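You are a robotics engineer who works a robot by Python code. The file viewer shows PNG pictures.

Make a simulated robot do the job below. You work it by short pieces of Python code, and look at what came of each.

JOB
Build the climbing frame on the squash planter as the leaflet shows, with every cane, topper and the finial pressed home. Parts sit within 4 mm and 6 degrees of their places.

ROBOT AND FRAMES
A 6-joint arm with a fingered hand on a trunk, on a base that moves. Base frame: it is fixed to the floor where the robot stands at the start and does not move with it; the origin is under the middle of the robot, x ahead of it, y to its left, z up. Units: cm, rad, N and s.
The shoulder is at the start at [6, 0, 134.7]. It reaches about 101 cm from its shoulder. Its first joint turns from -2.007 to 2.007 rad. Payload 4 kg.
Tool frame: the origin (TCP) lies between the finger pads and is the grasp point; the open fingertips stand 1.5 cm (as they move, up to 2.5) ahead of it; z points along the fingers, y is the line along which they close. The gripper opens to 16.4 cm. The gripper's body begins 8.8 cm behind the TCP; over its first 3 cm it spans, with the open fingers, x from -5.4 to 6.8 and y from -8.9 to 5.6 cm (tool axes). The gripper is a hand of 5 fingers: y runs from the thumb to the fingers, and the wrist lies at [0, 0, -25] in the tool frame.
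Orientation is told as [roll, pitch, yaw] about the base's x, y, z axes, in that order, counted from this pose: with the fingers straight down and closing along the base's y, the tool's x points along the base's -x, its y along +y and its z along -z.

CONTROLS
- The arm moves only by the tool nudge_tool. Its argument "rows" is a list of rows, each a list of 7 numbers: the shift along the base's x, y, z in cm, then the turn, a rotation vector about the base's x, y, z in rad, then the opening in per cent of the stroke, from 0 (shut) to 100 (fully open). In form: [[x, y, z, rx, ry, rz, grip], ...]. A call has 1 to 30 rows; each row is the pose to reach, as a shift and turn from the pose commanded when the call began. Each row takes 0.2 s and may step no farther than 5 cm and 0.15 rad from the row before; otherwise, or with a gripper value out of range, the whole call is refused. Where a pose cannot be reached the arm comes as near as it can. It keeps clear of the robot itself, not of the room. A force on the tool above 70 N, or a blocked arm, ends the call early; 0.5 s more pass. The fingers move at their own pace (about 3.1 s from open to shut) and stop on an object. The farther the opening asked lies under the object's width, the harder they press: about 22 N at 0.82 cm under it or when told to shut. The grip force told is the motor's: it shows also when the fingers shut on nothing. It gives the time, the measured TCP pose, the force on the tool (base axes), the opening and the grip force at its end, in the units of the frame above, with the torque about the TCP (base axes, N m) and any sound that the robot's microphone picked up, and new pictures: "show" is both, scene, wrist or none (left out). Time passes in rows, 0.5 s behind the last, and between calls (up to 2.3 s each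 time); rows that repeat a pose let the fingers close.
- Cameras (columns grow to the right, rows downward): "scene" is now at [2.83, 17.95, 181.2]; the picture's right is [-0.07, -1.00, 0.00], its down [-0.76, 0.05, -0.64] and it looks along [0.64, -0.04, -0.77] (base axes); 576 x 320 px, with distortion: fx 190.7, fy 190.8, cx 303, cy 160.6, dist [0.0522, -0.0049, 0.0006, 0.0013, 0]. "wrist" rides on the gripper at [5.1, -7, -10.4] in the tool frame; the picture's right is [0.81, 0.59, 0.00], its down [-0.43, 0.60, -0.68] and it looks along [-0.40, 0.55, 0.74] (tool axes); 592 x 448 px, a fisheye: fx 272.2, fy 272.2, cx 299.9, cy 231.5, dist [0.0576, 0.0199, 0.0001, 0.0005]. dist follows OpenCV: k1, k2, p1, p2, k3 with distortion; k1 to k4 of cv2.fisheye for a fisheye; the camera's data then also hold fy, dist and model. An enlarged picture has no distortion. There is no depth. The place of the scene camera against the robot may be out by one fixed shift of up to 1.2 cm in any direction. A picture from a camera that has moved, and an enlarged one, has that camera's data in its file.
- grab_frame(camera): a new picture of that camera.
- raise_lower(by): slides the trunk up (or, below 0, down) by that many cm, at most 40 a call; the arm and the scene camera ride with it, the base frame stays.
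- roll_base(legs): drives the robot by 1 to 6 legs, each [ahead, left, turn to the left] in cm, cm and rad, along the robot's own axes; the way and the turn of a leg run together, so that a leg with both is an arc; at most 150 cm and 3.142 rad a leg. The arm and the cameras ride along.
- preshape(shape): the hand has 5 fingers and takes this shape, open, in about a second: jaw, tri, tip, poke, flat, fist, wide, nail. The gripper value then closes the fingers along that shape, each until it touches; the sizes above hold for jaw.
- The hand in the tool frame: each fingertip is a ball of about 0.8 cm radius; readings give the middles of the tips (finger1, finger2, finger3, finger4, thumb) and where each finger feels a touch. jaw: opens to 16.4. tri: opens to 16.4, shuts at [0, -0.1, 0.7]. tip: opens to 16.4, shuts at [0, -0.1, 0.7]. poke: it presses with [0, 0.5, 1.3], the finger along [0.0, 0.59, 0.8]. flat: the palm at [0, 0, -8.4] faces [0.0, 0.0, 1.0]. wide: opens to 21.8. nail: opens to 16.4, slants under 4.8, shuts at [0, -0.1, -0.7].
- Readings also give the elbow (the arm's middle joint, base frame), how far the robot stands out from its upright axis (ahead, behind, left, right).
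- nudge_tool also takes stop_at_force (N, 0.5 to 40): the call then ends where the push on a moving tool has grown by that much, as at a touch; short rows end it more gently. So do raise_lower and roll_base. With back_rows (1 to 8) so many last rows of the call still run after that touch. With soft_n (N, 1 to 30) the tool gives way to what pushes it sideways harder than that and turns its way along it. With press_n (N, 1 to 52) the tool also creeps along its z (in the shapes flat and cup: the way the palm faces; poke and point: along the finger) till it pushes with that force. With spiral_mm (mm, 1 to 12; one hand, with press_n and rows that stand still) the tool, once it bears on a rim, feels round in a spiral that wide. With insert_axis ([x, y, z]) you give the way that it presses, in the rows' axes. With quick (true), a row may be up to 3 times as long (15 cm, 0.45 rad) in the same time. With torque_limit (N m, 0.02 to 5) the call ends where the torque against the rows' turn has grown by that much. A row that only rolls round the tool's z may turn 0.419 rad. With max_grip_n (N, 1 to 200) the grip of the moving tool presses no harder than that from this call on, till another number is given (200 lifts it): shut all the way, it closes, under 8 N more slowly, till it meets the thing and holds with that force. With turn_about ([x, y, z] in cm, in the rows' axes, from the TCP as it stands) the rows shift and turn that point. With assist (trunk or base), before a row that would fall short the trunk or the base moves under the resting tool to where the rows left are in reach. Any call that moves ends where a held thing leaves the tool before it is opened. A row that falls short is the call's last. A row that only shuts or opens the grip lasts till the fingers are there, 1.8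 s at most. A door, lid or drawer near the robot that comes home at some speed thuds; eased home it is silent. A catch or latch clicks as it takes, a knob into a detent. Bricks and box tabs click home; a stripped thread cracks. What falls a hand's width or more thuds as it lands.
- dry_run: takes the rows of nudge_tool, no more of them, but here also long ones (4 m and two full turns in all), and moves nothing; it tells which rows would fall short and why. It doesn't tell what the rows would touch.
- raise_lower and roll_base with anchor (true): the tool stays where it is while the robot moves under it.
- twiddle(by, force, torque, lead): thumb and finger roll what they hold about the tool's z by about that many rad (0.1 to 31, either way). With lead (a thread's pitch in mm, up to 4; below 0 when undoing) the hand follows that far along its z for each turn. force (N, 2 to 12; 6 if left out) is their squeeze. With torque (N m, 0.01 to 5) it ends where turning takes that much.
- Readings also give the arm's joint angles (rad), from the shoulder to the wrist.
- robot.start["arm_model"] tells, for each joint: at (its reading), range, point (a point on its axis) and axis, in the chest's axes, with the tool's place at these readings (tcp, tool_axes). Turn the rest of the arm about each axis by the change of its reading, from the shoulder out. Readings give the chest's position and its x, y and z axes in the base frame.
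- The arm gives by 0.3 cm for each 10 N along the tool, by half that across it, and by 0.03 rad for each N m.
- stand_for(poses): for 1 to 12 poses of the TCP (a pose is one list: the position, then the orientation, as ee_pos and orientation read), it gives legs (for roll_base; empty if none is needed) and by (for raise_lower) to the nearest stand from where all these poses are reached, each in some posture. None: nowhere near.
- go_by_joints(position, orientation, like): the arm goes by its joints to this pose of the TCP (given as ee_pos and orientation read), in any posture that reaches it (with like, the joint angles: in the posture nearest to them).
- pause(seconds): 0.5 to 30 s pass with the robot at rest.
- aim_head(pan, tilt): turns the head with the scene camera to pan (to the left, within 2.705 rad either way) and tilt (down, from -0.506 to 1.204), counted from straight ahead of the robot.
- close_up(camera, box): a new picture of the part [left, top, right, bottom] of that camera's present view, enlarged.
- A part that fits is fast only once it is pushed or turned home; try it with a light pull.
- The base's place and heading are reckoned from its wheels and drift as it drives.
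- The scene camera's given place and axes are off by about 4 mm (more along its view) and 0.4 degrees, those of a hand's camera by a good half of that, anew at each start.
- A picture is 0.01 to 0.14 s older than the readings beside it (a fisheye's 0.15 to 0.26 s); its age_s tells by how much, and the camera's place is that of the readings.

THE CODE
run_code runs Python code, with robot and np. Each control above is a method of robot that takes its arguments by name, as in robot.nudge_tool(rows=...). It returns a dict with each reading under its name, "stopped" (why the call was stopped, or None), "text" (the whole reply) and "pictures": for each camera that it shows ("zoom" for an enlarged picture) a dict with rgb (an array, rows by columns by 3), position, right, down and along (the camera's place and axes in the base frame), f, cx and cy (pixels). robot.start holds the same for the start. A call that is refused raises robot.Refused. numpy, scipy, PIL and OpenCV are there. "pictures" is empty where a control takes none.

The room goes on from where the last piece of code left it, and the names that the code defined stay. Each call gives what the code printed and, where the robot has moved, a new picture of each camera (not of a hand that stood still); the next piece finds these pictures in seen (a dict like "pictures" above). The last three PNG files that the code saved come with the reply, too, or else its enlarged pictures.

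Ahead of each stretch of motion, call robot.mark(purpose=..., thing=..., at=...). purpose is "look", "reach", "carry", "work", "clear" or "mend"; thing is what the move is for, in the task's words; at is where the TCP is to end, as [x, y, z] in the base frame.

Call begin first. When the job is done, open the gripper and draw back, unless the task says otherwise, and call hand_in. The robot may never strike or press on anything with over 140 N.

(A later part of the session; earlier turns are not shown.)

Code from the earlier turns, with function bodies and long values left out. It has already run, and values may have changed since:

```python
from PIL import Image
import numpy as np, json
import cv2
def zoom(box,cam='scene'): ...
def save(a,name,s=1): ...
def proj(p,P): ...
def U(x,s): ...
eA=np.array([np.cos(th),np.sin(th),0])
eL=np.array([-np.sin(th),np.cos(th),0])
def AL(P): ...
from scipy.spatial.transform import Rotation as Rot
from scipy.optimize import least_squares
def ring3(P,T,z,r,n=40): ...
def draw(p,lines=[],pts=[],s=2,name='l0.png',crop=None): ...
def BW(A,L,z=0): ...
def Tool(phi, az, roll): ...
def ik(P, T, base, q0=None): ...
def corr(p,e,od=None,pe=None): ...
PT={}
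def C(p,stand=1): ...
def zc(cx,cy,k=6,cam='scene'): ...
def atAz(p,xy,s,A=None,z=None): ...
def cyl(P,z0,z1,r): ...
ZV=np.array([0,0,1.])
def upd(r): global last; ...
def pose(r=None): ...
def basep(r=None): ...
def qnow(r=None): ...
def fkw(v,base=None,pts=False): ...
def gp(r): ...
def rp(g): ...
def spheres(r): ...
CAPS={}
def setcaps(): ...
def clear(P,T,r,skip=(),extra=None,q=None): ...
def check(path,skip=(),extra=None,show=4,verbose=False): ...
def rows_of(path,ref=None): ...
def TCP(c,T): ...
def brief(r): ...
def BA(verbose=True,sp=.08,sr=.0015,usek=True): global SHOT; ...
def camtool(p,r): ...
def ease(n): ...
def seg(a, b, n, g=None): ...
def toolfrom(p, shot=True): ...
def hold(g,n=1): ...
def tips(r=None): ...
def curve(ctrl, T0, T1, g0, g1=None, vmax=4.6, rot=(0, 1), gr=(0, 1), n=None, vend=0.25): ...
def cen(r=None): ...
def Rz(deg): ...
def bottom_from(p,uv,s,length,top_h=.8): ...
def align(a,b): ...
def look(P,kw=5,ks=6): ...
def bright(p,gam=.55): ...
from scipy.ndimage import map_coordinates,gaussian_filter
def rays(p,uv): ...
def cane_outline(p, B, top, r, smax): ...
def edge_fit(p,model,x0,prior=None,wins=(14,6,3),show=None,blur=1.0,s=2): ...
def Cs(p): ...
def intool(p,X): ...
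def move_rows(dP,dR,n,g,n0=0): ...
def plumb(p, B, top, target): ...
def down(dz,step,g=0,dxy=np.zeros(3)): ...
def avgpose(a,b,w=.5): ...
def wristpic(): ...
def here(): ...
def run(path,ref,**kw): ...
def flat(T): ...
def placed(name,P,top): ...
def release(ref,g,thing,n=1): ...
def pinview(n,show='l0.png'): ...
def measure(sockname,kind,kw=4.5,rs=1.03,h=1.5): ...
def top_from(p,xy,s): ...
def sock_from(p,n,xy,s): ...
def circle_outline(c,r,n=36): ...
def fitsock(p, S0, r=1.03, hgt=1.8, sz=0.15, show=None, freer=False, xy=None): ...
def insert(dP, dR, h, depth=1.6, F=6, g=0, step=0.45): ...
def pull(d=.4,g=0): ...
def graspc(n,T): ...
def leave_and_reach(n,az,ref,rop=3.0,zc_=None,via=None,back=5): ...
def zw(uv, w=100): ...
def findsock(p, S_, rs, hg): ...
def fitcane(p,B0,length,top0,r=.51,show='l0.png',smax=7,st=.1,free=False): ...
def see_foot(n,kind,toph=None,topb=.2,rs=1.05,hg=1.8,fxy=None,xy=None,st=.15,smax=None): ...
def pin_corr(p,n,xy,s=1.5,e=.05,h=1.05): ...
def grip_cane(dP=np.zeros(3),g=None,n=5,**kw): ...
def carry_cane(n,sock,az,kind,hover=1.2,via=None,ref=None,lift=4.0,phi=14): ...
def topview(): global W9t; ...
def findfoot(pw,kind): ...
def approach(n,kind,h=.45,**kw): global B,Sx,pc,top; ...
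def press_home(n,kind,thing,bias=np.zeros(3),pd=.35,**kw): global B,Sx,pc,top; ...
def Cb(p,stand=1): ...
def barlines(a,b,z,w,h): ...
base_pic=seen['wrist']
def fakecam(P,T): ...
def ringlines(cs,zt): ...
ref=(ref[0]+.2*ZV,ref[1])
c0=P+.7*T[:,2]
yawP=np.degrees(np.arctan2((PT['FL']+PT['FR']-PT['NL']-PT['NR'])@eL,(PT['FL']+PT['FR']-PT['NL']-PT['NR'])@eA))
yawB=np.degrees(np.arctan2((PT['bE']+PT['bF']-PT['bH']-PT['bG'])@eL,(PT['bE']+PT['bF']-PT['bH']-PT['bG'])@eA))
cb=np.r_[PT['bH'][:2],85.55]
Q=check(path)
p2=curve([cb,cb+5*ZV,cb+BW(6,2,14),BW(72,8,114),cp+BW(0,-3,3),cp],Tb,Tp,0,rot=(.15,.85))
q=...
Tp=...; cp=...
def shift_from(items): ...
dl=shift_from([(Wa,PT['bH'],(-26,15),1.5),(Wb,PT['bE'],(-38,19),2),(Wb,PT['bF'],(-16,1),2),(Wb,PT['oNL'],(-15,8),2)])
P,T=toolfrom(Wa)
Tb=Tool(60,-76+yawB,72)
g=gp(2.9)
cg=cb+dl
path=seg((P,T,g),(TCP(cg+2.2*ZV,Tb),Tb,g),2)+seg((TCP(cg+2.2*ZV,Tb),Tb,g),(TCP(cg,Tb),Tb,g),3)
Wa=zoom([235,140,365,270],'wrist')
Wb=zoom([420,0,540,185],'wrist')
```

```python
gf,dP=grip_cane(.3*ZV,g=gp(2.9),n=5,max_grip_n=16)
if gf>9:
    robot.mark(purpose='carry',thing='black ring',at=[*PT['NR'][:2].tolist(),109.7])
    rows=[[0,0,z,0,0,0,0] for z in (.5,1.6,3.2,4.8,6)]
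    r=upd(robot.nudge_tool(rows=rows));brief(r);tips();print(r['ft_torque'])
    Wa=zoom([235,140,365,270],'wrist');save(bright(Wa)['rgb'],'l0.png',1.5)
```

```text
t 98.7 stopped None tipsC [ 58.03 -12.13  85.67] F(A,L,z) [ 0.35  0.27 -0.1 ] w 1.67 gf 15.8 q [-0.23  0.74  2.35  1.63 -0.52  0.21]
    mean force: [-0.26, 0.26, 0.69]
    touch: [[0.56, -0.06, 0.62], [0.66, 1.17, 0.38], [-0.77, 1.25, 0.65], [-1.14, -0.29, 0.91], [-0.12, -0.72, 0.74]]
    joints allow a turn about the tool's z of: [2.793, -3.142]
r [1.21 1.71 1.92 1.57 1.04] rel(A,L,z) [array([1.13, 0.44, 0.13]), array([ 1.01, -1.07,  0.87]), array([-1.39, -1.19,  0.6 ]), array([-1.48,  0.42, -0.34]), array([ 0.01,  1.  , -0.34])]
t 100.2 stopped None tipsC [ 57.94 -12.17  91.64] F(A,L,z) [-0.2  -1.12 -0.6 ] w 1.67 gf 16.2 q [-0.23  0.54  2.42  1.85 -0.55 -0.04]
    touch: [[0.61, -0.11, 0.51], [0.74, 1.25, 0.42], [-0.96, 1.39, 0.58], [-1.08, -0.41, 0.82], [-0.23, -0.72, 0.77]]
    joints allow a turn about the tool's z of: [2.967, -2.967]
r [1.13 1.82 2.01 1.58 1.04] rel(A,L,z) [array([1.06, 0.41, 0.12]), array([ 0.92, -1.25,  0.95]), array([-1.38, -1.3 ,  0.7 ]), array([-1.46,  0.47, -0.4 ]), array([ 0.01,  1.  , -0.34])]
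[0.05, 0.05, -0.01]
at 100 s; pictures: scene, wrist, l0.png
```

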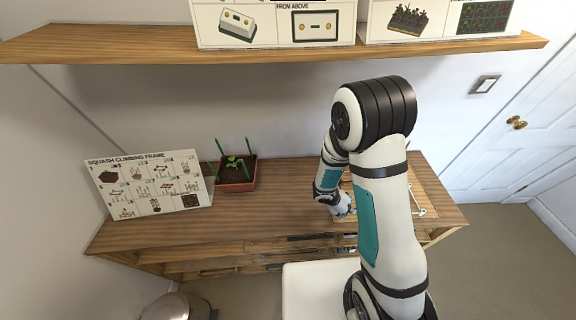

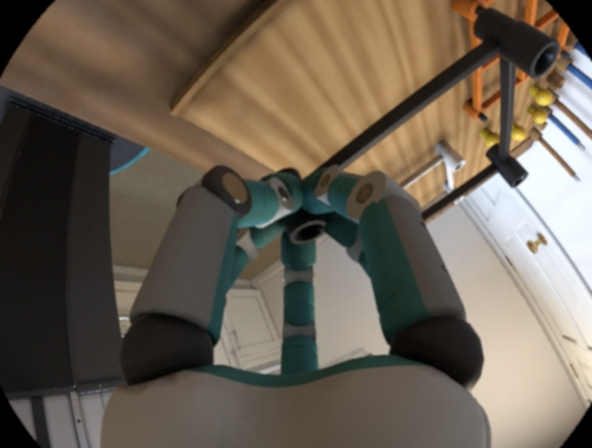

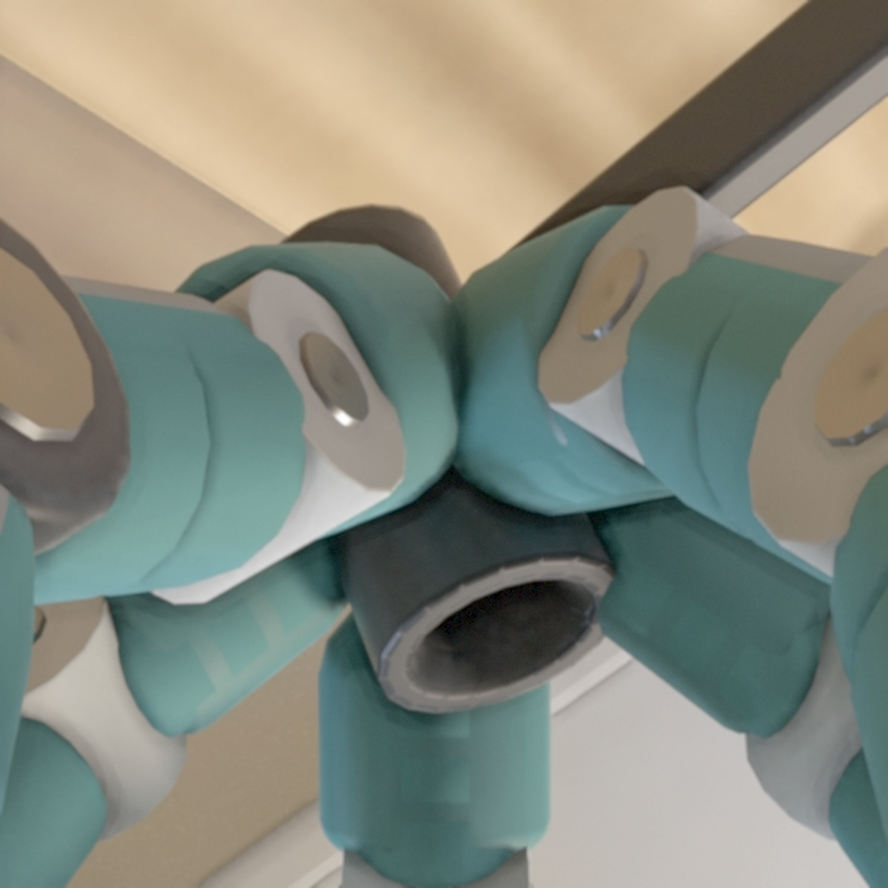

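```python
def multi_fit(items,x0,prior=None,wins=(12,6,3),show=None,blur=1.0,s=1.3):
    ims=[np.stack([gaussian_filter((p['rgb'][...,c]/255.)**.6,blur) for c in range(3)],-1) for p,m in items];x=np.array(x0,float)
    for win in wins:
        E=[]
        for (p,model),im in zip(items,ims):
            H,W=im.shape[:2];X,N=model(x,p);uv=proj(p,X);n2=proj(p,X+.01*N)-uv;n2/=np.linalg.norm(n2,axis=1)[:,None]+1e-9
            t=np.arange(-win,win+.01,.25);pts=uv[:,None]+t[None,:,None]*n2[:,None]
            pr=np.stack([map_coordinates(im[...,c],[pts[...,1],pts[...,0]],order=1,mode='nearest') for c in range(3)],-1)
            dg=np.gradient(pr,axis=1);ch=dg-dg.mean(-1,keepdims=True);gm=np.sqrt((dg**2).sum(-1)+8*(ch**2).sum(-1))
            k=(gm*np.exp(-.5*(t/win)**2)).argmax(1);e=uv+t[k][:,None]*n2
            ok=(uv[:,0]>3)&(uv[:,0]<W-4)&(uv[:,1]>3)&(uv[:,1]<H-4)&(gm.max(1)>.003)&~inhand(p,X);E.append((e,n2,ok))
        def f(y):
            rr=[((proj(p,m(y,p)[0])-e)*n2).sum(1)[ok]/.8 for (p,m),(e,n2,ok) in zip(items,E)]
            return np.concatenate(rr+([prior(y)] if prior else []))
        o=least_squares(f,x,loss='cauchy',f_scale=1.5);x=o.x
    n=sum(k.sum() for _,_,k in E);res=float(np.median(np.abs(f(x)[:n]))*.8)
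    if show:
        out=[]
        for (p,m),(e,n2,ok) in zip(items,E):
            H,W=p['rgb'].shape[:2];img=np.array(Image.fromarray(bright(p,.6)['rgb']).resize((int(W*s),int(H*s)),Image.LANCZOS))
            for a in proj(p,m(x,p)[0])[ok]: cv2.circle(img,tuple(np.round((a+.5)*s-.5).astype(int).tolist()),2,(255,0,0),-1)
            for a in e[ok]: cv2.circle(img,tuple(np.round((a+.5)*s-.5).astype(int).tolist()),1,(255,255,0),-1)
            out.append(img)
        Hm=max(a.shape[0] for a in out);out=[np.pad(a,((0,Hm-a.shape[0]),(0,0),(0,0))) for a in out]
        if len(out)==4: img=np.vstack([np.hstack(out[:2]),np.hstack(out[2:])])
        else: img=np.hstack(out)
        Image.fromarray(img).save(show)
    return x,res,int(n)
HANDMASK=None
def inhand(p,X):
    if HANDMASK is None or p['rgb'].shape[1]!=592: return np.zeros(len(X),bool)
    q=dict(base_pic);q.update(position=p['position'],right=p['right'],down=p['down'],along=p['along']);uv=np.atleast_2d(proj(q,X))
    return np.array([any(cv2.pointPolygonTest(np.array(h,np.float32),(float(a),float(b)),False)>=0 for h in HANDMASK) for a,b in uv])
HANDMASK=[[(110,448),(110,330),(128,300),(180,185),(205,160),(240,165),(258,172),(280,175),(300,178),(325,160),(360,166),(395,174),(422,205),(455,310),(487,335),(492,448),(392,448),(392,330),(355,262),(325,228),(322,215),(290,215),(285,228),(245,262),(218,330),(218,448)]]
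def cyl_outline(p,c,ax,r,t0,t1,n=6,top=False,bot=False,full=False):
    # outline of a cylinder round c+ax*t; top: rim at t1; bot: rim at t0 on the side that shows
    v=c+ax*(t0+t1)/2-p['position'];nn=np.cross(ax,v);nn/=np.linalg.norm(nn);w=np.cross(nn,ax);w*=np.sign(w@v)
    X=[];N=[]
    for sg in(1,-1):
        for t in np.linspace(t0+.15,t1-.15,n): X.append(c+ax*t+sg*nn*r);N.append(sg*nn)
    def arc(t,sg,lim,m):
        for a in np.linspace(-lim,lim,m): u=sg*w*np.cos(a)+nn*np.sin(a);X.append(c+ax*t+u*r);N.append(u)
    if top:
        sg=1 if ax@(c+ax*t1-p['position'])<0 else -1;arc(t1,sg,1.3,12)
        if full: arc(t1,-sg,1.3,10)
    if bot: arc(t0,-1 if ax@(c+ax*t0-p['position'])<0 else 1,1.2,10)
    return np.array(X),np.array(N)
def bar_outline(p,a,b,up,hw=.3,n=14,t0=.12,t1=.88):
    u=(b-a)/np.linalg.norm(b-a);sd=np.cross(up,u);X=[];N=[]
    for t in np.linspace(t0,t1,n):
        c=a+(b-a)*t;nn=np.cross(u,c-p['position']);nn/=np.linalg.norm(nn);rr=(hw-.08)*(abs(nn@sd)+abs(nn@up))+.08
        for sg in(1,-1): X.append(c+sg*nn*rr);N.append(sg*nn)
    return np.array(X),np.array(N)
def cat(*o): return np.concatenate([a for a,b in o]),np.concatenate([b for a,b in o])
SIDE=14.38
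def ringpts(x,R_):
    Rm=Rot.from_rotvec(x[3:6]).as_matrix()@R_;o=x[:3]
    return [o,o+SIDE*Rm[:,0],o+SIDE*(Rm[:,0]-Rm[:,1]),o-SIDE*Rm[:,1]],Rm
def ring_model(R_,corners,bars,grasp=False):
    def m(x,p):
        cs,Rm=ringpts(x,R_);up=Rm[:,2];o=[]
        for i in corners: o+=[cyl_outline(p,cs[i],up,1.03,-1.85,0,top=True),cyl_outline(p,cs[i],up,.88,-3.95,-2.2,n=4,bot=True)]
        for i,j in bars: o.append(bar_outline(p,cs[i]-2.5*up,cs[j]-2.5*up,up))
        if grasp: o.append(cyl_outline(p,cs[0],up,1.0,-.8,0,n=2,top=True,full=True))
        return cat(*o)
    return m
def yawmat(deg):
    a=np.radians(deg);e1=np.cos(a)*eA+np.sin(a)*eL;return np.stack([e1,np.cross(ZV,e1),ZV],1)
def report_ring(cs,Rm):
    print('corners',[AL(c) for c in cs],'yaw',np.degrees(np.arctan2(Rm[:,0]@eL,Rm[:,0]@eA)).round(2),'tilt',np.degrees(np.arccos(Rm[2,2])).round(2))
def ring_init(pw,px,c0,R_):
    def f(x):
        cs,Rm=ringpts(x,R_);return np.r_[np.concatenate([proj(Cs(pw),cs[i])-np.array(u) for i,u in px.items()]),(x[:3]-c0)/.25]
    return least_squares(f,np.r_[c0,0,0,0]).x
def fit_ring(x0,R_,extra=[],show='l0.png',wins=(12,6,3)):
    pw=wristpic();cs,Rm=ringpts(x0,R_);u=[proj(Cs(pw),c-2*Rm[:,2]) for c in cs]
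    def zz(c,w): return Cs(zoom([max(0,c[0]-w/2),max(0,c[1]-w/2),min(592,c[0]+w/2),min(448,c[1]+w/2)],'wrist'))
    pics=[zz(proj(Cs(pw),cs[0]),70),zz(u[1],105),zz(u[2],80),zz(proj(Cs(pw),(cs[0]+cs[1])/2-2.5*Rm[:,2]),150)]
    items=[(pics[0],ring_model(R_,[],[],True)),(pics[1],ring_model(R_,[1],[(0,1),(1,2)])),(pics[2],ring_model(R_,[2],[(1,2),(2,3)])),(pics[3],ring_model(R_,[],[(0,1)]))]
    c0=x0[:3].copy();x,e,n=multi_fit(items+extra,x0,lambda y:(y[:3]-c0)/.3,show=show,wins=wins,s=1.1);cs,Rm=ringpts(x,R_);report_ring(cs,Rm);P,T=toolfrom(pw);print('res',round(e,2),n,'grasp top from centre',AL(cs[0]-P-.7*T[:,2]))
    return x,cs,Rm,pics
pw=wristpic();P,T=toolfrom(pw);R_=yawmat(yawB)
x0=ring_init(pw,{0:(308,230),1:(545,58),2:(521,179)},P+.7*T[:,2]+1.05*ZV,R_);report_ring(*ringpts(x0,R_))
x,cs,Rm,pics=fit_ring(x0,R_)
RT=(T.T@(cs[0]-P),T.T@Rm)
```

```text
corners [array([ 57.67, -12.6 ,  92.63]), array([ 72.03, -11.97,  93.14]), array([ 72.62, -26.3 ,  94.2 ]), array([ 58.27, -26.93,  93.7 ])] yaw 2.53 tilt 4.71
corners [array([ 57.6 , -12.63,  92.69]), array([ 71.96, -12.05,  93.17]), array([ 72.5 , -26.38,  94.24]), array([ 58.14, -26.96,  93.76])] yaw 2.32 tilt 4.68
res 0.64 146 grasp top from centre [-0.29 -0.28  1.1 ]
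at 100 s; pictures: l0.png
```

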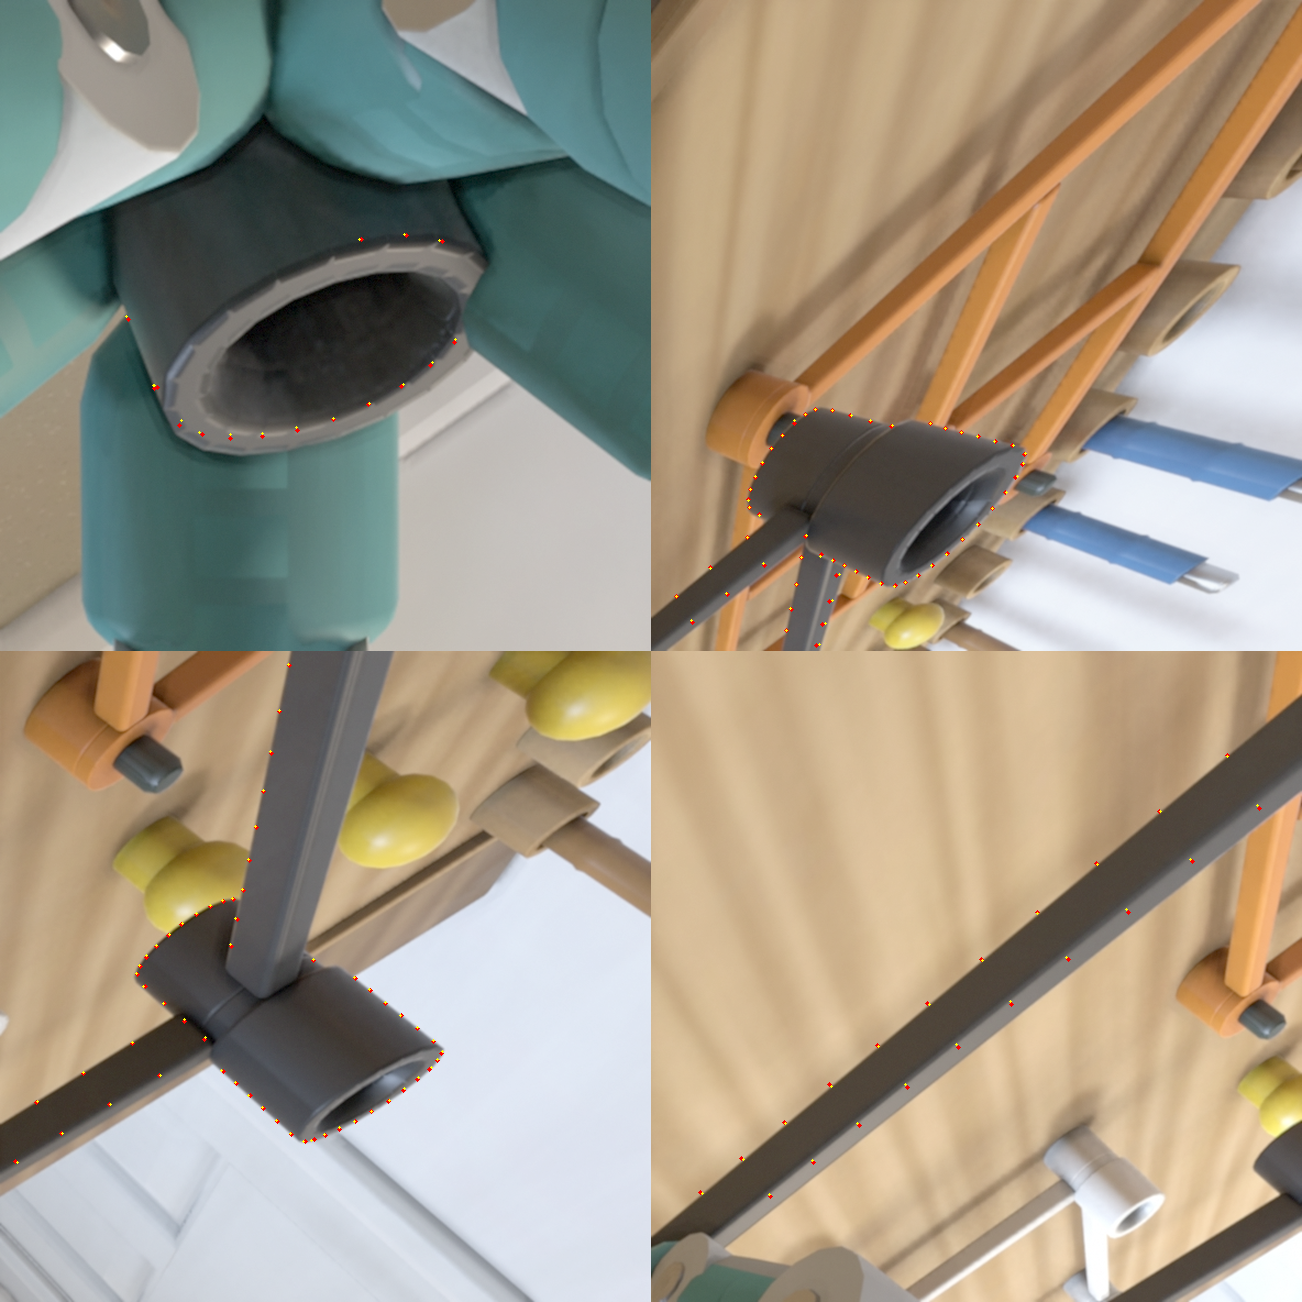

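```python
RD=dict(hw=.3,hh=.42,zb=-2.45,ru=1.03,rl=.88,H=3.95)
def bar_outline(p,a,b,up,hw=None,hh=None,n=14,t0=.12,t1=.88):
    hw=hw or RD['hw'];hh=hh or RD['hh'];u=(b-a)/np.linalg.norm(b-a);sd=np.cross(up,u);X=[];N=[]
    for t in np.linspace(t0,t1,n):
        c=a+(b-a)*t;nn=np.cross(u,c-p['position']);nn/=np.linalg.norm(nn);rr=(hw-.08)*abs(nn@sd)+(hh-.08)*abs(nn@up)+.08
        for sg in(1,-1): X.append(c+sg*nn*rr);N.append(sg*nn)
    return np.array(X),np.array(N)
def ring_model(R_,corners,bars,grasp=False):
    def m(x,p):
        D=dict(RD)
        if len(x)>6: D.update(dict(zip(RD,x[6:])))
        cs,Rm=ringpts(x,R_);up=Rm[:,2];o=[]
        for i in corners: o+=[cyl_outline(p,cs[i],up,D['ru'],-1.85,0,top=True),cyl_outline(p,cs[i],up,D['rl'],-D['H'],-2.6,n=4,bot=True)]
        for i,j in bars: o.append(bar_outline(p,cs[i]+D['zb']*up,cs[j]+D['zb']*up,up,D['hw'],D['hh']))
        if grasp: o.append(cyl_outline(p,cs[0],up,D['ru'],-.8,0,n=2,top=True))
        return cat(*o)
    return m
items=[(pics[0],ring_model(R_,[],[],True)),(pics[1],ring_model(R_,[1],[(0,1),(1,2)])),(pics[2],ring_model(R_,[2],[(1,2),(2,3)])),(pics[3],ring_model(R_,[],[(0,1)]))]
v0=np.array(list(RD.values()));xx,e,n=multi_fit(items,np.r_[x,v0],lambda y:np.r_[(y[:3]-x[:3])/.3,(y[6:]-v0)/.1],wins=(14,8,4,3),show='l0.png',s=1.1)
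print(dict(zip(RD,xx[6:].round(3))),e,n);report_ring(*ringpts(xx,R_));print(AL(xx[:3]-P-.7*T[:,2]))
```

```text
{'hw': np.float64(0.271), 'hh': np.float64(0.422), 'zb': np.float64(-2.424), 'ru': np.float64(1.038), 'rl': np.float64(0.908), 'H': np.float64(3.957)} 0.20934069238230113 150
corners [array([ 57.61, -12.65,  92.78]), array([ 71.97, -12.07,  93.18]), array([ 72.51, -26.4 ,  94.24]), array([ 58.15, -26.98,  93.85])] yaw 2.28 tilt 4.52
[-0.28 -0.29  1.2 ]
at 100 s; pictures: l0.png
```

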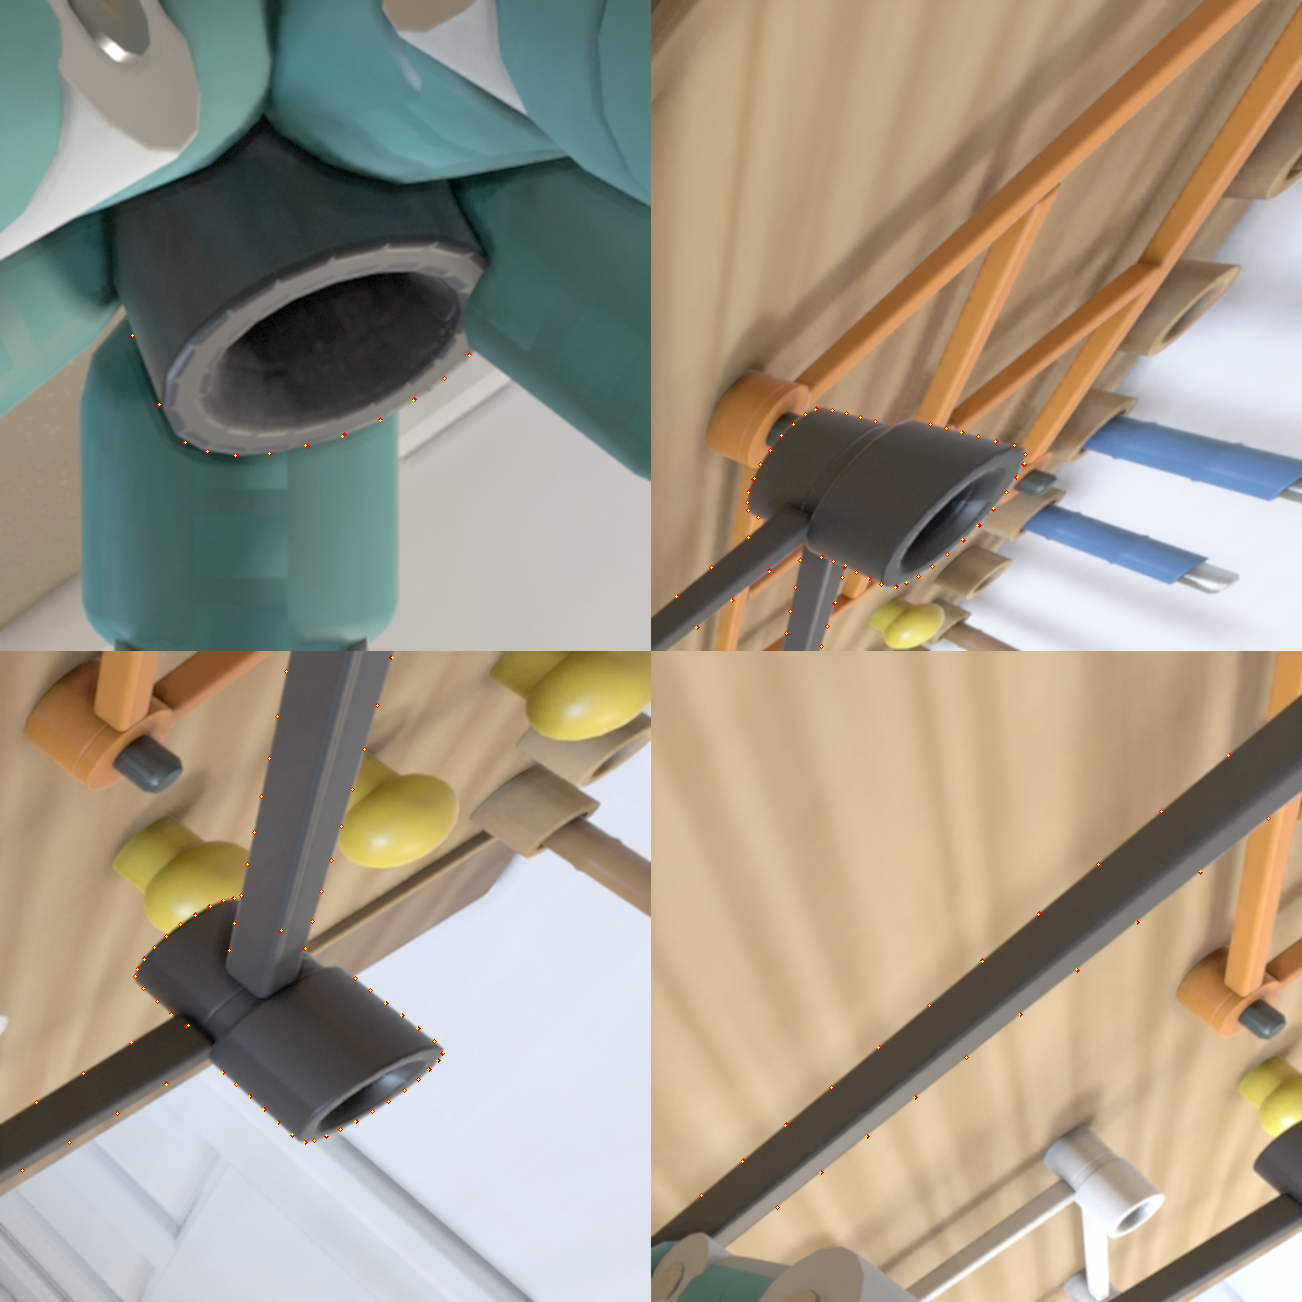

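```python
RD.update(dict(zip(RD,xx[6:].round(3).tolist())));x=xx[:6];cs,Rm=ringpts(x,R_);RT=(T.T@(cs[0]-P),T.T@Rm)
def ring_spheres(RT,lattice=False):
    o,Rr=RT;c=[o,o+SIDE*Rr[:,0],o+SIDE*(Rr[:,0]-Rr[:,1]),o-SIDE*Rr[:,1]];S=[]
    for i in range(4):
        for dz in ((-1,-3.1) if not lattice else (-.9,)): S.append(np.r_[c[i]+dz*Rr[:,2],1.0])
        for t in(.2,.35,.5,.65,.8): S.append(np.r_[c[i]+(c[(i+1)%4]-c[i])*t+(-2.45 if not lattice else -.3)*Rr[:,2],.45])
    return np.array(S)
def tool_for(RT,o,Rw):
    T1=Rw@RT[1].T;return o-T1@RT[0],T1
for k in [k for k in CAPS if k[0]=='b']: CAPS.pop(k)
Rw=yawmat(90+yawP);P1,T1=tool_for(RT,np.r_[PT['NR'][:2],113.1],Rw);c1_=P1+.7*T1[:,2];ref=here();c0=ref[0]+.7*ref[1][:,2]
path=curve([c0,c0+BW(4,1,8),BW(70,4,113),BW(75,22,116),c1_+BW(0,-1,2.5),c1_],ref[1],T1,0,rot=(.05,.93))
Q=check(path,extra=ring_spheres(RT),show=6,verbose=True)
```

```text
0 [ 58.52 -11.7   93.59] [-0.22  0.51  2.41  1.92 -0.56 -0.13] 0.0
1 [ 59.55 -11.18  95.62] [-0.23  0.45  2.39  2.01 -0.59 -0.25] 0.0
2 [ 60.91 -10.16  98.22] [-0.25  0.38  2.38  2.1  -0.61 -0.4 ] 0.0
3 [ 62.54  -8.42 101.26] [-0.28  0.31  2.36  2.18 -0.64 -0.56] 0.0
4 [ 64.1   -6.24 104.05] [-0.31  0.25  2.33  2.25 -0.67 -0.72] 0.0
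5 [ 65.56  -3.72 106.59] [-0.35  0.2   2.3   2.31 -0.69 -0.87] 0.0
6 [ 66.96  -0.96 108.89] [-0.39  0.17  2.26  2.36 -0.69 -1.03] 0.0
7 [ 68.31   2.02 110.93] [-0.43  0.15  2.22  2.41 -0.69 -1.18] 0.0
8 [ 69.61   5.21 112.65] [-0.46  0.14  2.17  2.46 -0.69 -1.34] 0.0
9 [ 70.82   8.6  114.01] [-0.5   0.15  2.11  2.52 -0.68 -1.49] 0.0
10 [ 71.93  12.16 114.95] [-0.53  0.18  2.05  2.57 -0.67 -1.64] 0.0
11 [ 72.95  15.83 115.55] [-0.56  0.21  1.98  2.63 -0.66 -1.78] 0.0
12 [ 73.9   19.54 115.96] [-0.59  0.26  1.91  2.69 -0.65 -1.91] 0.0
13 [ 74.76  23.29 116.11] [-0.63  0.31  1.83  2.74 -0.66 -2.01] 0.0
14 [ 75.44  27.08 115.78] [-0.66  0.38  1.74  2.78 -0.66 -2.09] 0.0
15 [ 75.84  29.97 114.93] [-0.69  0.44  1.68  2.79 -0.66 -2.11] 0.0
16 [ 76.05  31.79 113.7 ] [-0.71  0.49  1.63  2.78 -0.66 -2.08] 0.0
17 [ 76.09  32.54 112.55] [-0.72  0.52  1.62  2.77 -0.65 -2.05] 0.0
rows 18 max dq 0.17 ik err 0.0 min|q5| 0.56 q end [-0.72  0.52  1.62  2.77 -0.65 -2.05] clear [('gFL', (1.2, 17)), ('gFR', (1.3, 17)), ('gNL', (1.3, 17)), ('gNR', (1.3, 17)), ('fin', (4.6, 0)), ('wall', (5.4, 11))]
at 100 s; pictures: none, as the robot has not moved
```

```python
print(robot.dry_run(rows=rows_of(path,ref))['text'].split('\n')[0])
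run(path,ref);tips()
def ring_x(RT,R_,pw=None):
    P,T=toolfrom(pw or wristpic());return np.r_[P+T@RT[0],Rot.from_matrix(T@RT[1]@R_.T).as_rotvec()]
R_=Rw;x,cs,Rm,pics=fit_ring(ring_x(RT,R_),R_,wins=(20,10,5,3))
P,T=toolfrom(pics[0]);print('in hand change',T.T@(cs[0]-P)-RT[0],np.degrees(Rot.from_matrix(T.T@Rm@RT[1].T).as_rotvec()))
Z7=zc(225,140,5);pins=[np.r_[PT[n][:2],107.6] for n in ('NR','NL','FL','FR')]
draw(C(Z7),[ring3(c,Rm,0,1.04) for c in cs],pins,2.5,'l1.png')
```

```text
every row is in reach
t 104.3 stopped None tipsC [ 76.32  32.76 111.85] F(A,L,z) [ 0.14 -0.18 -1.  ] w 1.57 gf 15.9 q [-0.73  0.51  1.63  2.75 -0.65 -2.04]
    touch: [[0.58, -0.1, 0.57], [0.63, 1.28, 0.4], [-0.89, 1.43, 0.6], [-1.02, -0.35, 0.7], [-0.17, -0.6, 0.76]]
    joints allow a turn about the tool's z of: [5.061, -0.873]
r [1.13 1.79 2.03 1.53 1.04] rel(A,L,z) [array([-0.34,  1.09,  0.11]), array([1.36, 0.92, 0.71]), array([ 1.29, -1.48,  0.52]), array([-0.53, -1.42, -0.24]), array([-1.02,  0.06, -0.27])]
corners [array([ 76.67,  32.41, 112.97]), array([ 77.28,  46.78, 113.16]), array([ 91.64,  46.18, 113.1 ]), array([ 91.04,  31.81, 112.91])] yaw 87.6 tilt 0.82
res 0.23 151 grasp top from centre [ 0.43 -0.26  1.19]
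in hand change [-0.08  0.25  0.17] [-0.13  0.43  1.68]
at 104 s; pictures: scene, wrist, l0.png, l1.png
```

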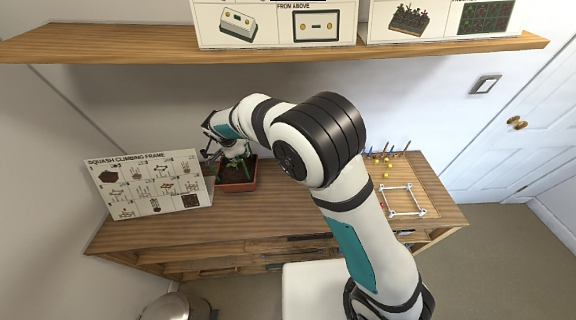

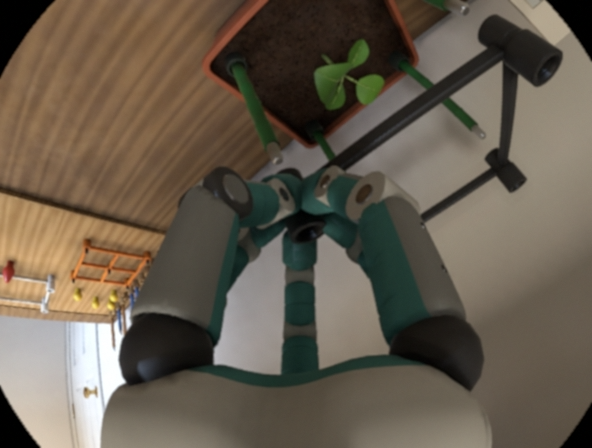

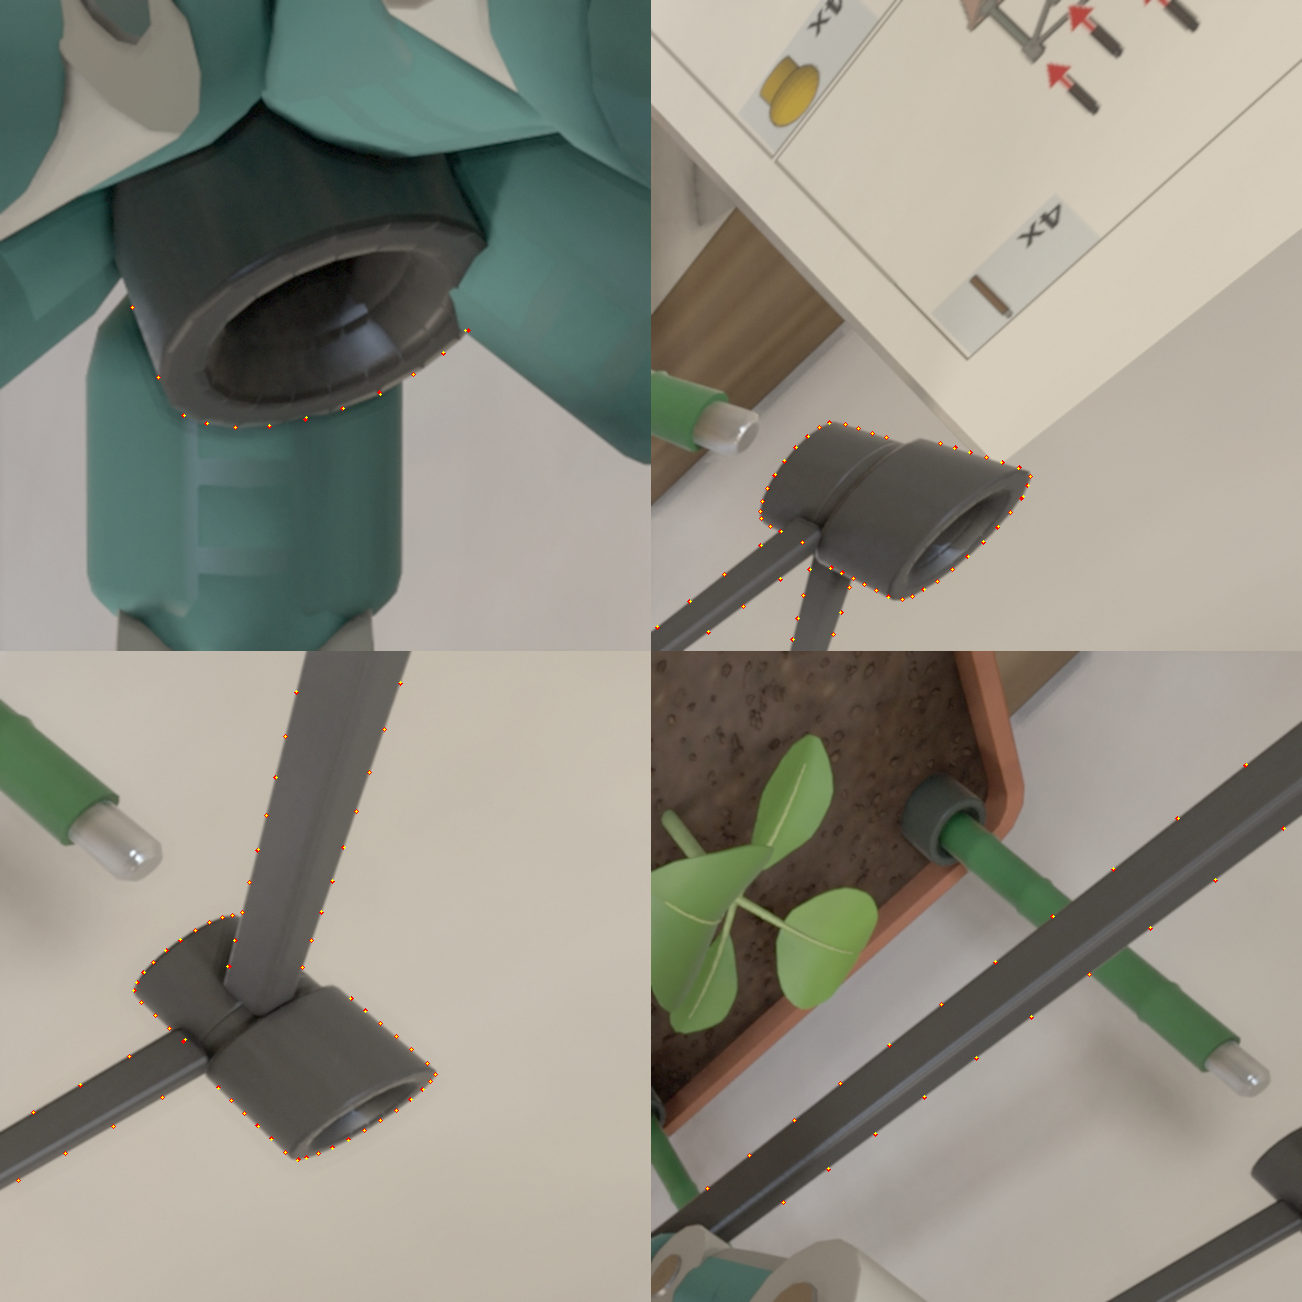

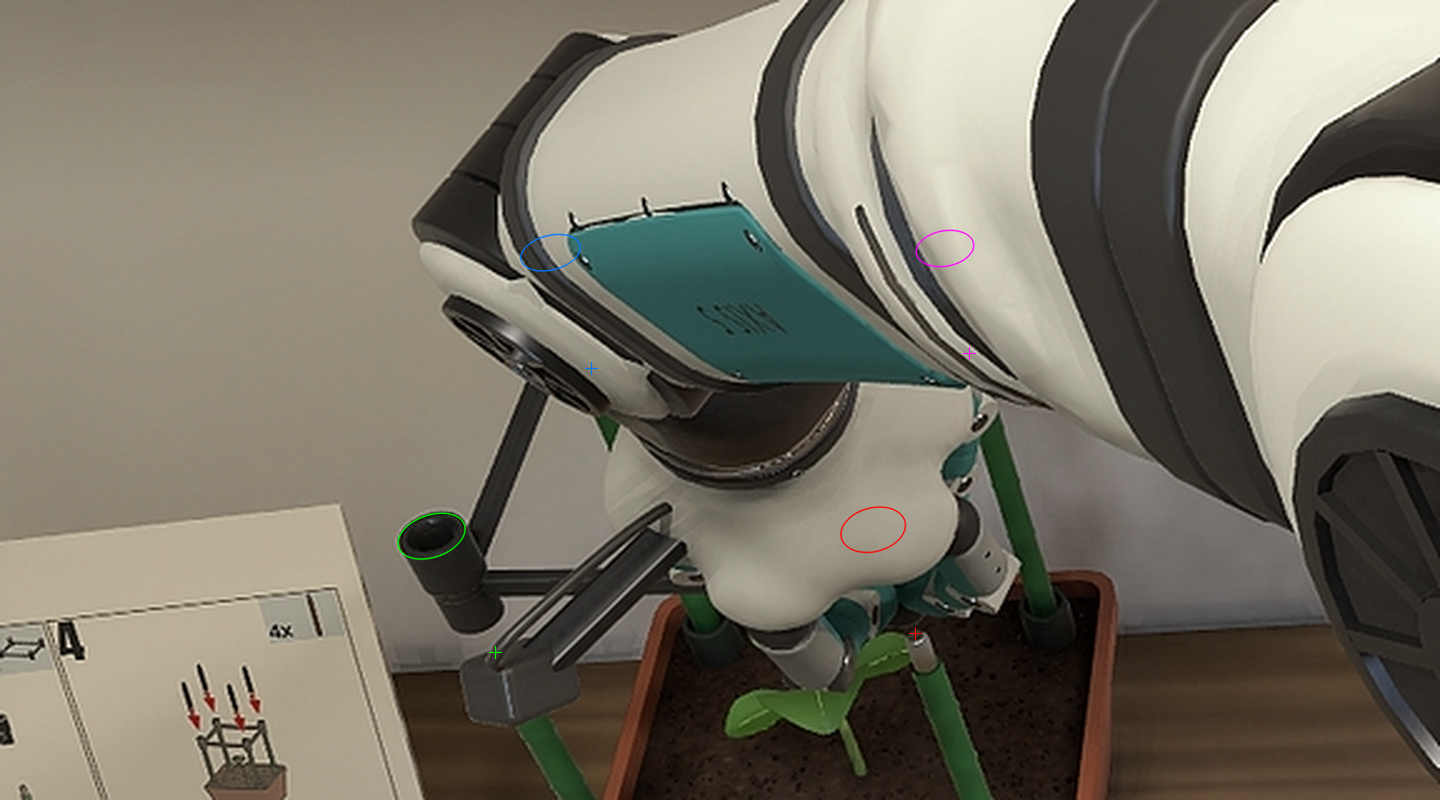

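```python
CORN=('NR','NL','FL','FR');CEN=np.mean([PT[n] for n in CORN],0)*[1,1,0]
def pinpts(y,ztop):
    Rm=Rot.from_rotvec([y[4],y[5],y[3]]).as_matrix();c=CEN+ztop*ZV
    return [c+y[:3]+Rm@(np.r_[PT[n][:2],ztop]-c) for n in CORN],Rm
def pin_model(i,ztop,lc=3.0):
    def m(y,p):
        ps,Rm=pinpts(y,ztop);up=Rm[:,2];c=ps[i]
        a=cyl_outline(p,c,up,.27,-.1,0,n=0,top=True);k=slice(2,10)
        return cat(cyl_outline(p,c,up,.39,-1.2,-.2,n=4),cyl_outline(p,c,up,.535,-1.45-lc,-1.5,n=7),(a[0][k],a[1][k]))
    return m
def zz(c,w): return Cs(zoom([max(0,c[0]-w/2),max(0,c[1]-w/2),min(592,c[0]+w/2),min(448,c[1]+w/2)],'wrist'))
def fit_pins(ztop,which=(0,1,2),show='l1.png',y0=np.zeros(6),lc=3.0):
    pw=wristpic();ps,_=pinpts(y0,ztop)
    items=[(zz(proj(Cs(pw),ps[i]-1.8*ZV),75),pin_model(i,ztop,lc)) for i in which]
    y,e,n=multi_fit(items,y0,lambda y:np.r_[y[:3]/.4,y[3]/.008,y[4:]/.005],wins=(25,12,6,3),show=show,s=.9)
    ps,Rp=pinpts(y,ztop);print('pins seen - map',AL(y[:3]),np.degrees(y[3:]).round(2),'res',round(e,2),n);return y,ps,Rp
def gaps(cs,Rm,ps,H):
    print('sleeve mouth - pin top',[AL(c-H*Rm[:,2]-p) for c,p in zip(cs,ps)])
y,ps,Rp=fit_pins(107.6);gaps(cs,Rm,ps,RD['H'])
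```

```text
pins seen - map [ 0.03  0.14 -0.05] [ 0.87 -0.55  0.95] res 0.41 57
sleeve mouth - pin top [array([-0.24,  0.11,  1.31]), array([0.36, 0.1 , 1.53]), array([ 0.36, -0.5 ,  1.74]), array([-0.25, -0.49,  1.52])]
at 104 s; pictures: l1.png
```

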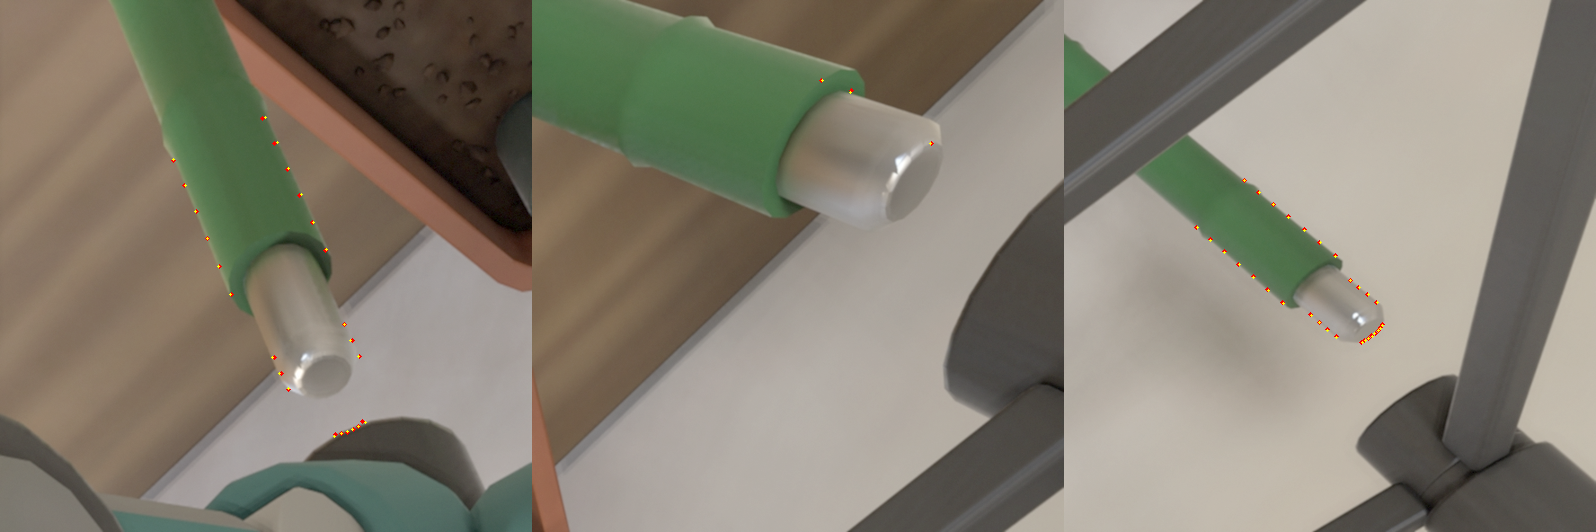

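```python
def pin_pics(ztop,which=(0,1,2),y0=np.zeros(6)):
    pw=wristpic();ps,_=pinpts(y0,ztop);return [zz(proj(Cs(pw),ps[i]-1.8*ZV),75) for i in which]
PL=1.42
def pins_manual(pp,pts,ztop,s=.9,which=(0,1,2)):
    def f(y):
        ps,Rp=pinpts(y,ztop);o=[]
        for p,i,(a,b) in zip(pp,which,pts):
            if a: o.append((proj(p,ps[i])-[U(a[0],s),U(a[1],s)])/1.5)
            if b: o.append((proj(p,ps[i]-PL*Rp[:,2])-[U(b[0],s),U(b[1],s)])/2.5)
        return np.r_[np.concatenate(o),y[:3]/.4,y[3]/.008,y[4:]/.005]
    o=least_squares(f,np.zeros(6));print('manual',AL(o.x[:3]),np.degrees(o.x[3:]).round(2),o.fun.round(1));return o.x
def pin_model(i,ztop,lc=3.0):
    def m(y,p):
        ps,Rm=pinpts(y,ztop);up=Rm[:,2];c=ps[i]
        a=cyl_outline(p,c,up,.24,-.1,0,n=0,top=True);k=slice(2,10)
        return cat(cyl_outline(p,c,up,.36,-1.1,-.2,n=3),cyl_outline(p,c,up,.53,-PL-lc,-PL,n=7,top=False),(a[0][k],a[1][k]))
    return m
def fit_pins(pp,y0,ztop,which=(0,1,2),show='l1.png',lc=3.0,wins=(5,3)):
    items=[(p,pin_model(i,ztop,lc)) for p,i in zip(pp,which)]
    y,e,n=multi_fit(items,y0,lambda y:np.r_[y[:3]/.4,y[3]/.008,y[4:]/.005],wins=wins,show=show,s=.9)
    ps,Rp=pinpts(y,ztop);print('pins seen - map',AL(y[:3]),np.degrees(y[3:]).round(2),'res',round(e,2),n);return y,ps,Rp
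pp=pin_pics(107.6);y0=pins_manual(pp,[((325,375),(281,273)),((381,184),(286,143)),((305,330),(252,283))],107.6)
gaps(cs,Rm,pinpts(y0,107.6)[0],RD['H'])
y,ps,Rp=fit_pins(pp,y0,107.6);gaps(cs,Rm,ps,RD['H'])
```

```text
manual [-0.12  0.18 -0.21] [0.41 0.23 0.12] [-0.6 -1.1  0.9  2.1  0.4 -1.1 -0.2  1.9 -0.5 -0.7  0.2  0.9 -0.5  0.3 -0.5  0.9  0.8  0.4]
sleeve mouth - pin top [array([-0.03,  0.01,  1.65]), array([0.46, 0.  , 1.79]), array([ 0.45, -0.48,  1.73]), array([-0.04, -0.47,  1.6 ])]
pins seen - map [-0.12  0.17 -0.16] [0.41 0.1  0.11] res 0.52 80
sleeve mouth - pin top [array([-0.03,  0.02,  1.58]), array([0.45, 0.01, 1.75]), array([ 0.45, -0.47,  1.7 ]), array([-0.04, -0.46,  1.54])]
at 104 s; pictures: l1.png
```

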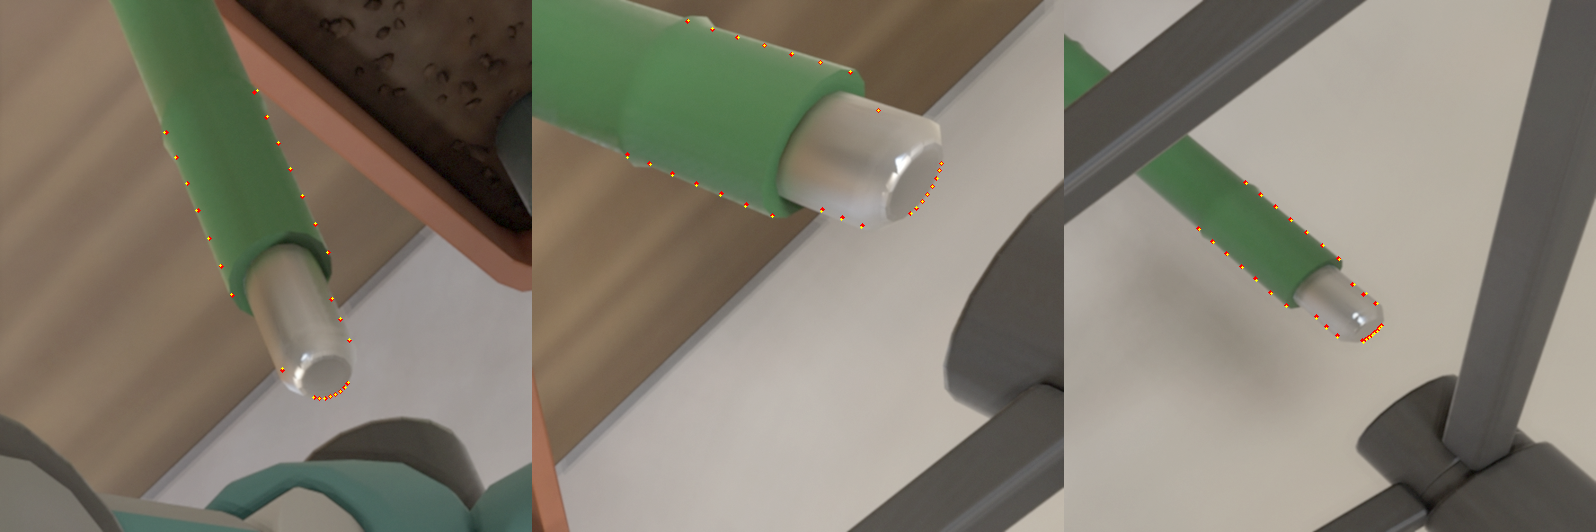

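```python
def ring_move(p,cs,Rm,ps,H,h):
    P,T=toolfrom(p);m=np.array([c-H*Rm[:,2] for c in cs]);t=np.array(ps)+h*ZV
    dR=Rot.align_vectors(t-t.mean(0),m-m.mean(0))[0].as_matrix();dP=t.mean(0)+dR@(P-m.mean(0))-P
    print('move',AL(dP),np.degrees(AL(Rot.from_matrix(dR).as_rotvec())));return dP,dR
RT=(T.T@(cs[0]-P),T.T@Rm)
dP,dR=ring_move(pics[0],cs,Rm,ps,RD['H'],.45)
r=upd(robot.nudge_tool(rows=move_rows(dP,dR,3,0)));brief(r)
x,cs,Rm,pics=fit_ring(ring_x(RT,R_),R_,wins=(10,5,3))
pp=pin_pics(107.6);y,ps,Rp=fit_pins(pp,y,107.6,wins=(12,6,3));gaps(cs,Rm,ps,RD['H'])
```

```text
move [ 0.01 -0.01 -1.14] [-0.65 -0.16  1.93]
t 105.2 stopped None tipsC [ 76.38  32.81 110.67] F(A,L,z) [ 0.55 -0.48 -0.7 ] w 1.57 gf 15.9 q [-0.72  0.53  1.64  2.75 -0.62 -2.06]
    touch: [[0.53, -0.09, 0.6], [0.56, 1.3, 0.45], [-0.9, 1.37, 0.61], [-1.0, -0.37, 0.74], [-0.22, -0.55, 0.75]]
    joints allow a turn about the tool's z of: [5.061, -0.873]
corners [array([ 76.93,  32.49, 111.73]), array([ 77.01,  46.86, 111.96]), array([ 91.39,  46.78, 112.01]), array([ 91.31,  32.41, 111.78])] yaw 89.68 tilt 0.93
res 0.58 147 grasp top from centre [ 0.52 -0.24  1.06]
pins seen - map [-0.16  0.15 -0.26] [-0.33 -0.56 -0.45] res 0.46 62
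sleeve mouth - pin top [array([0.39, 0.02, 0.37]), array([0.16, 0.03, 0.77]), array([0.17, 0.25, 0.78]), array([0.39, 0.25, 0.37])]
at 105 s; pictures: scene, wrist, l0.png, l1.png
```

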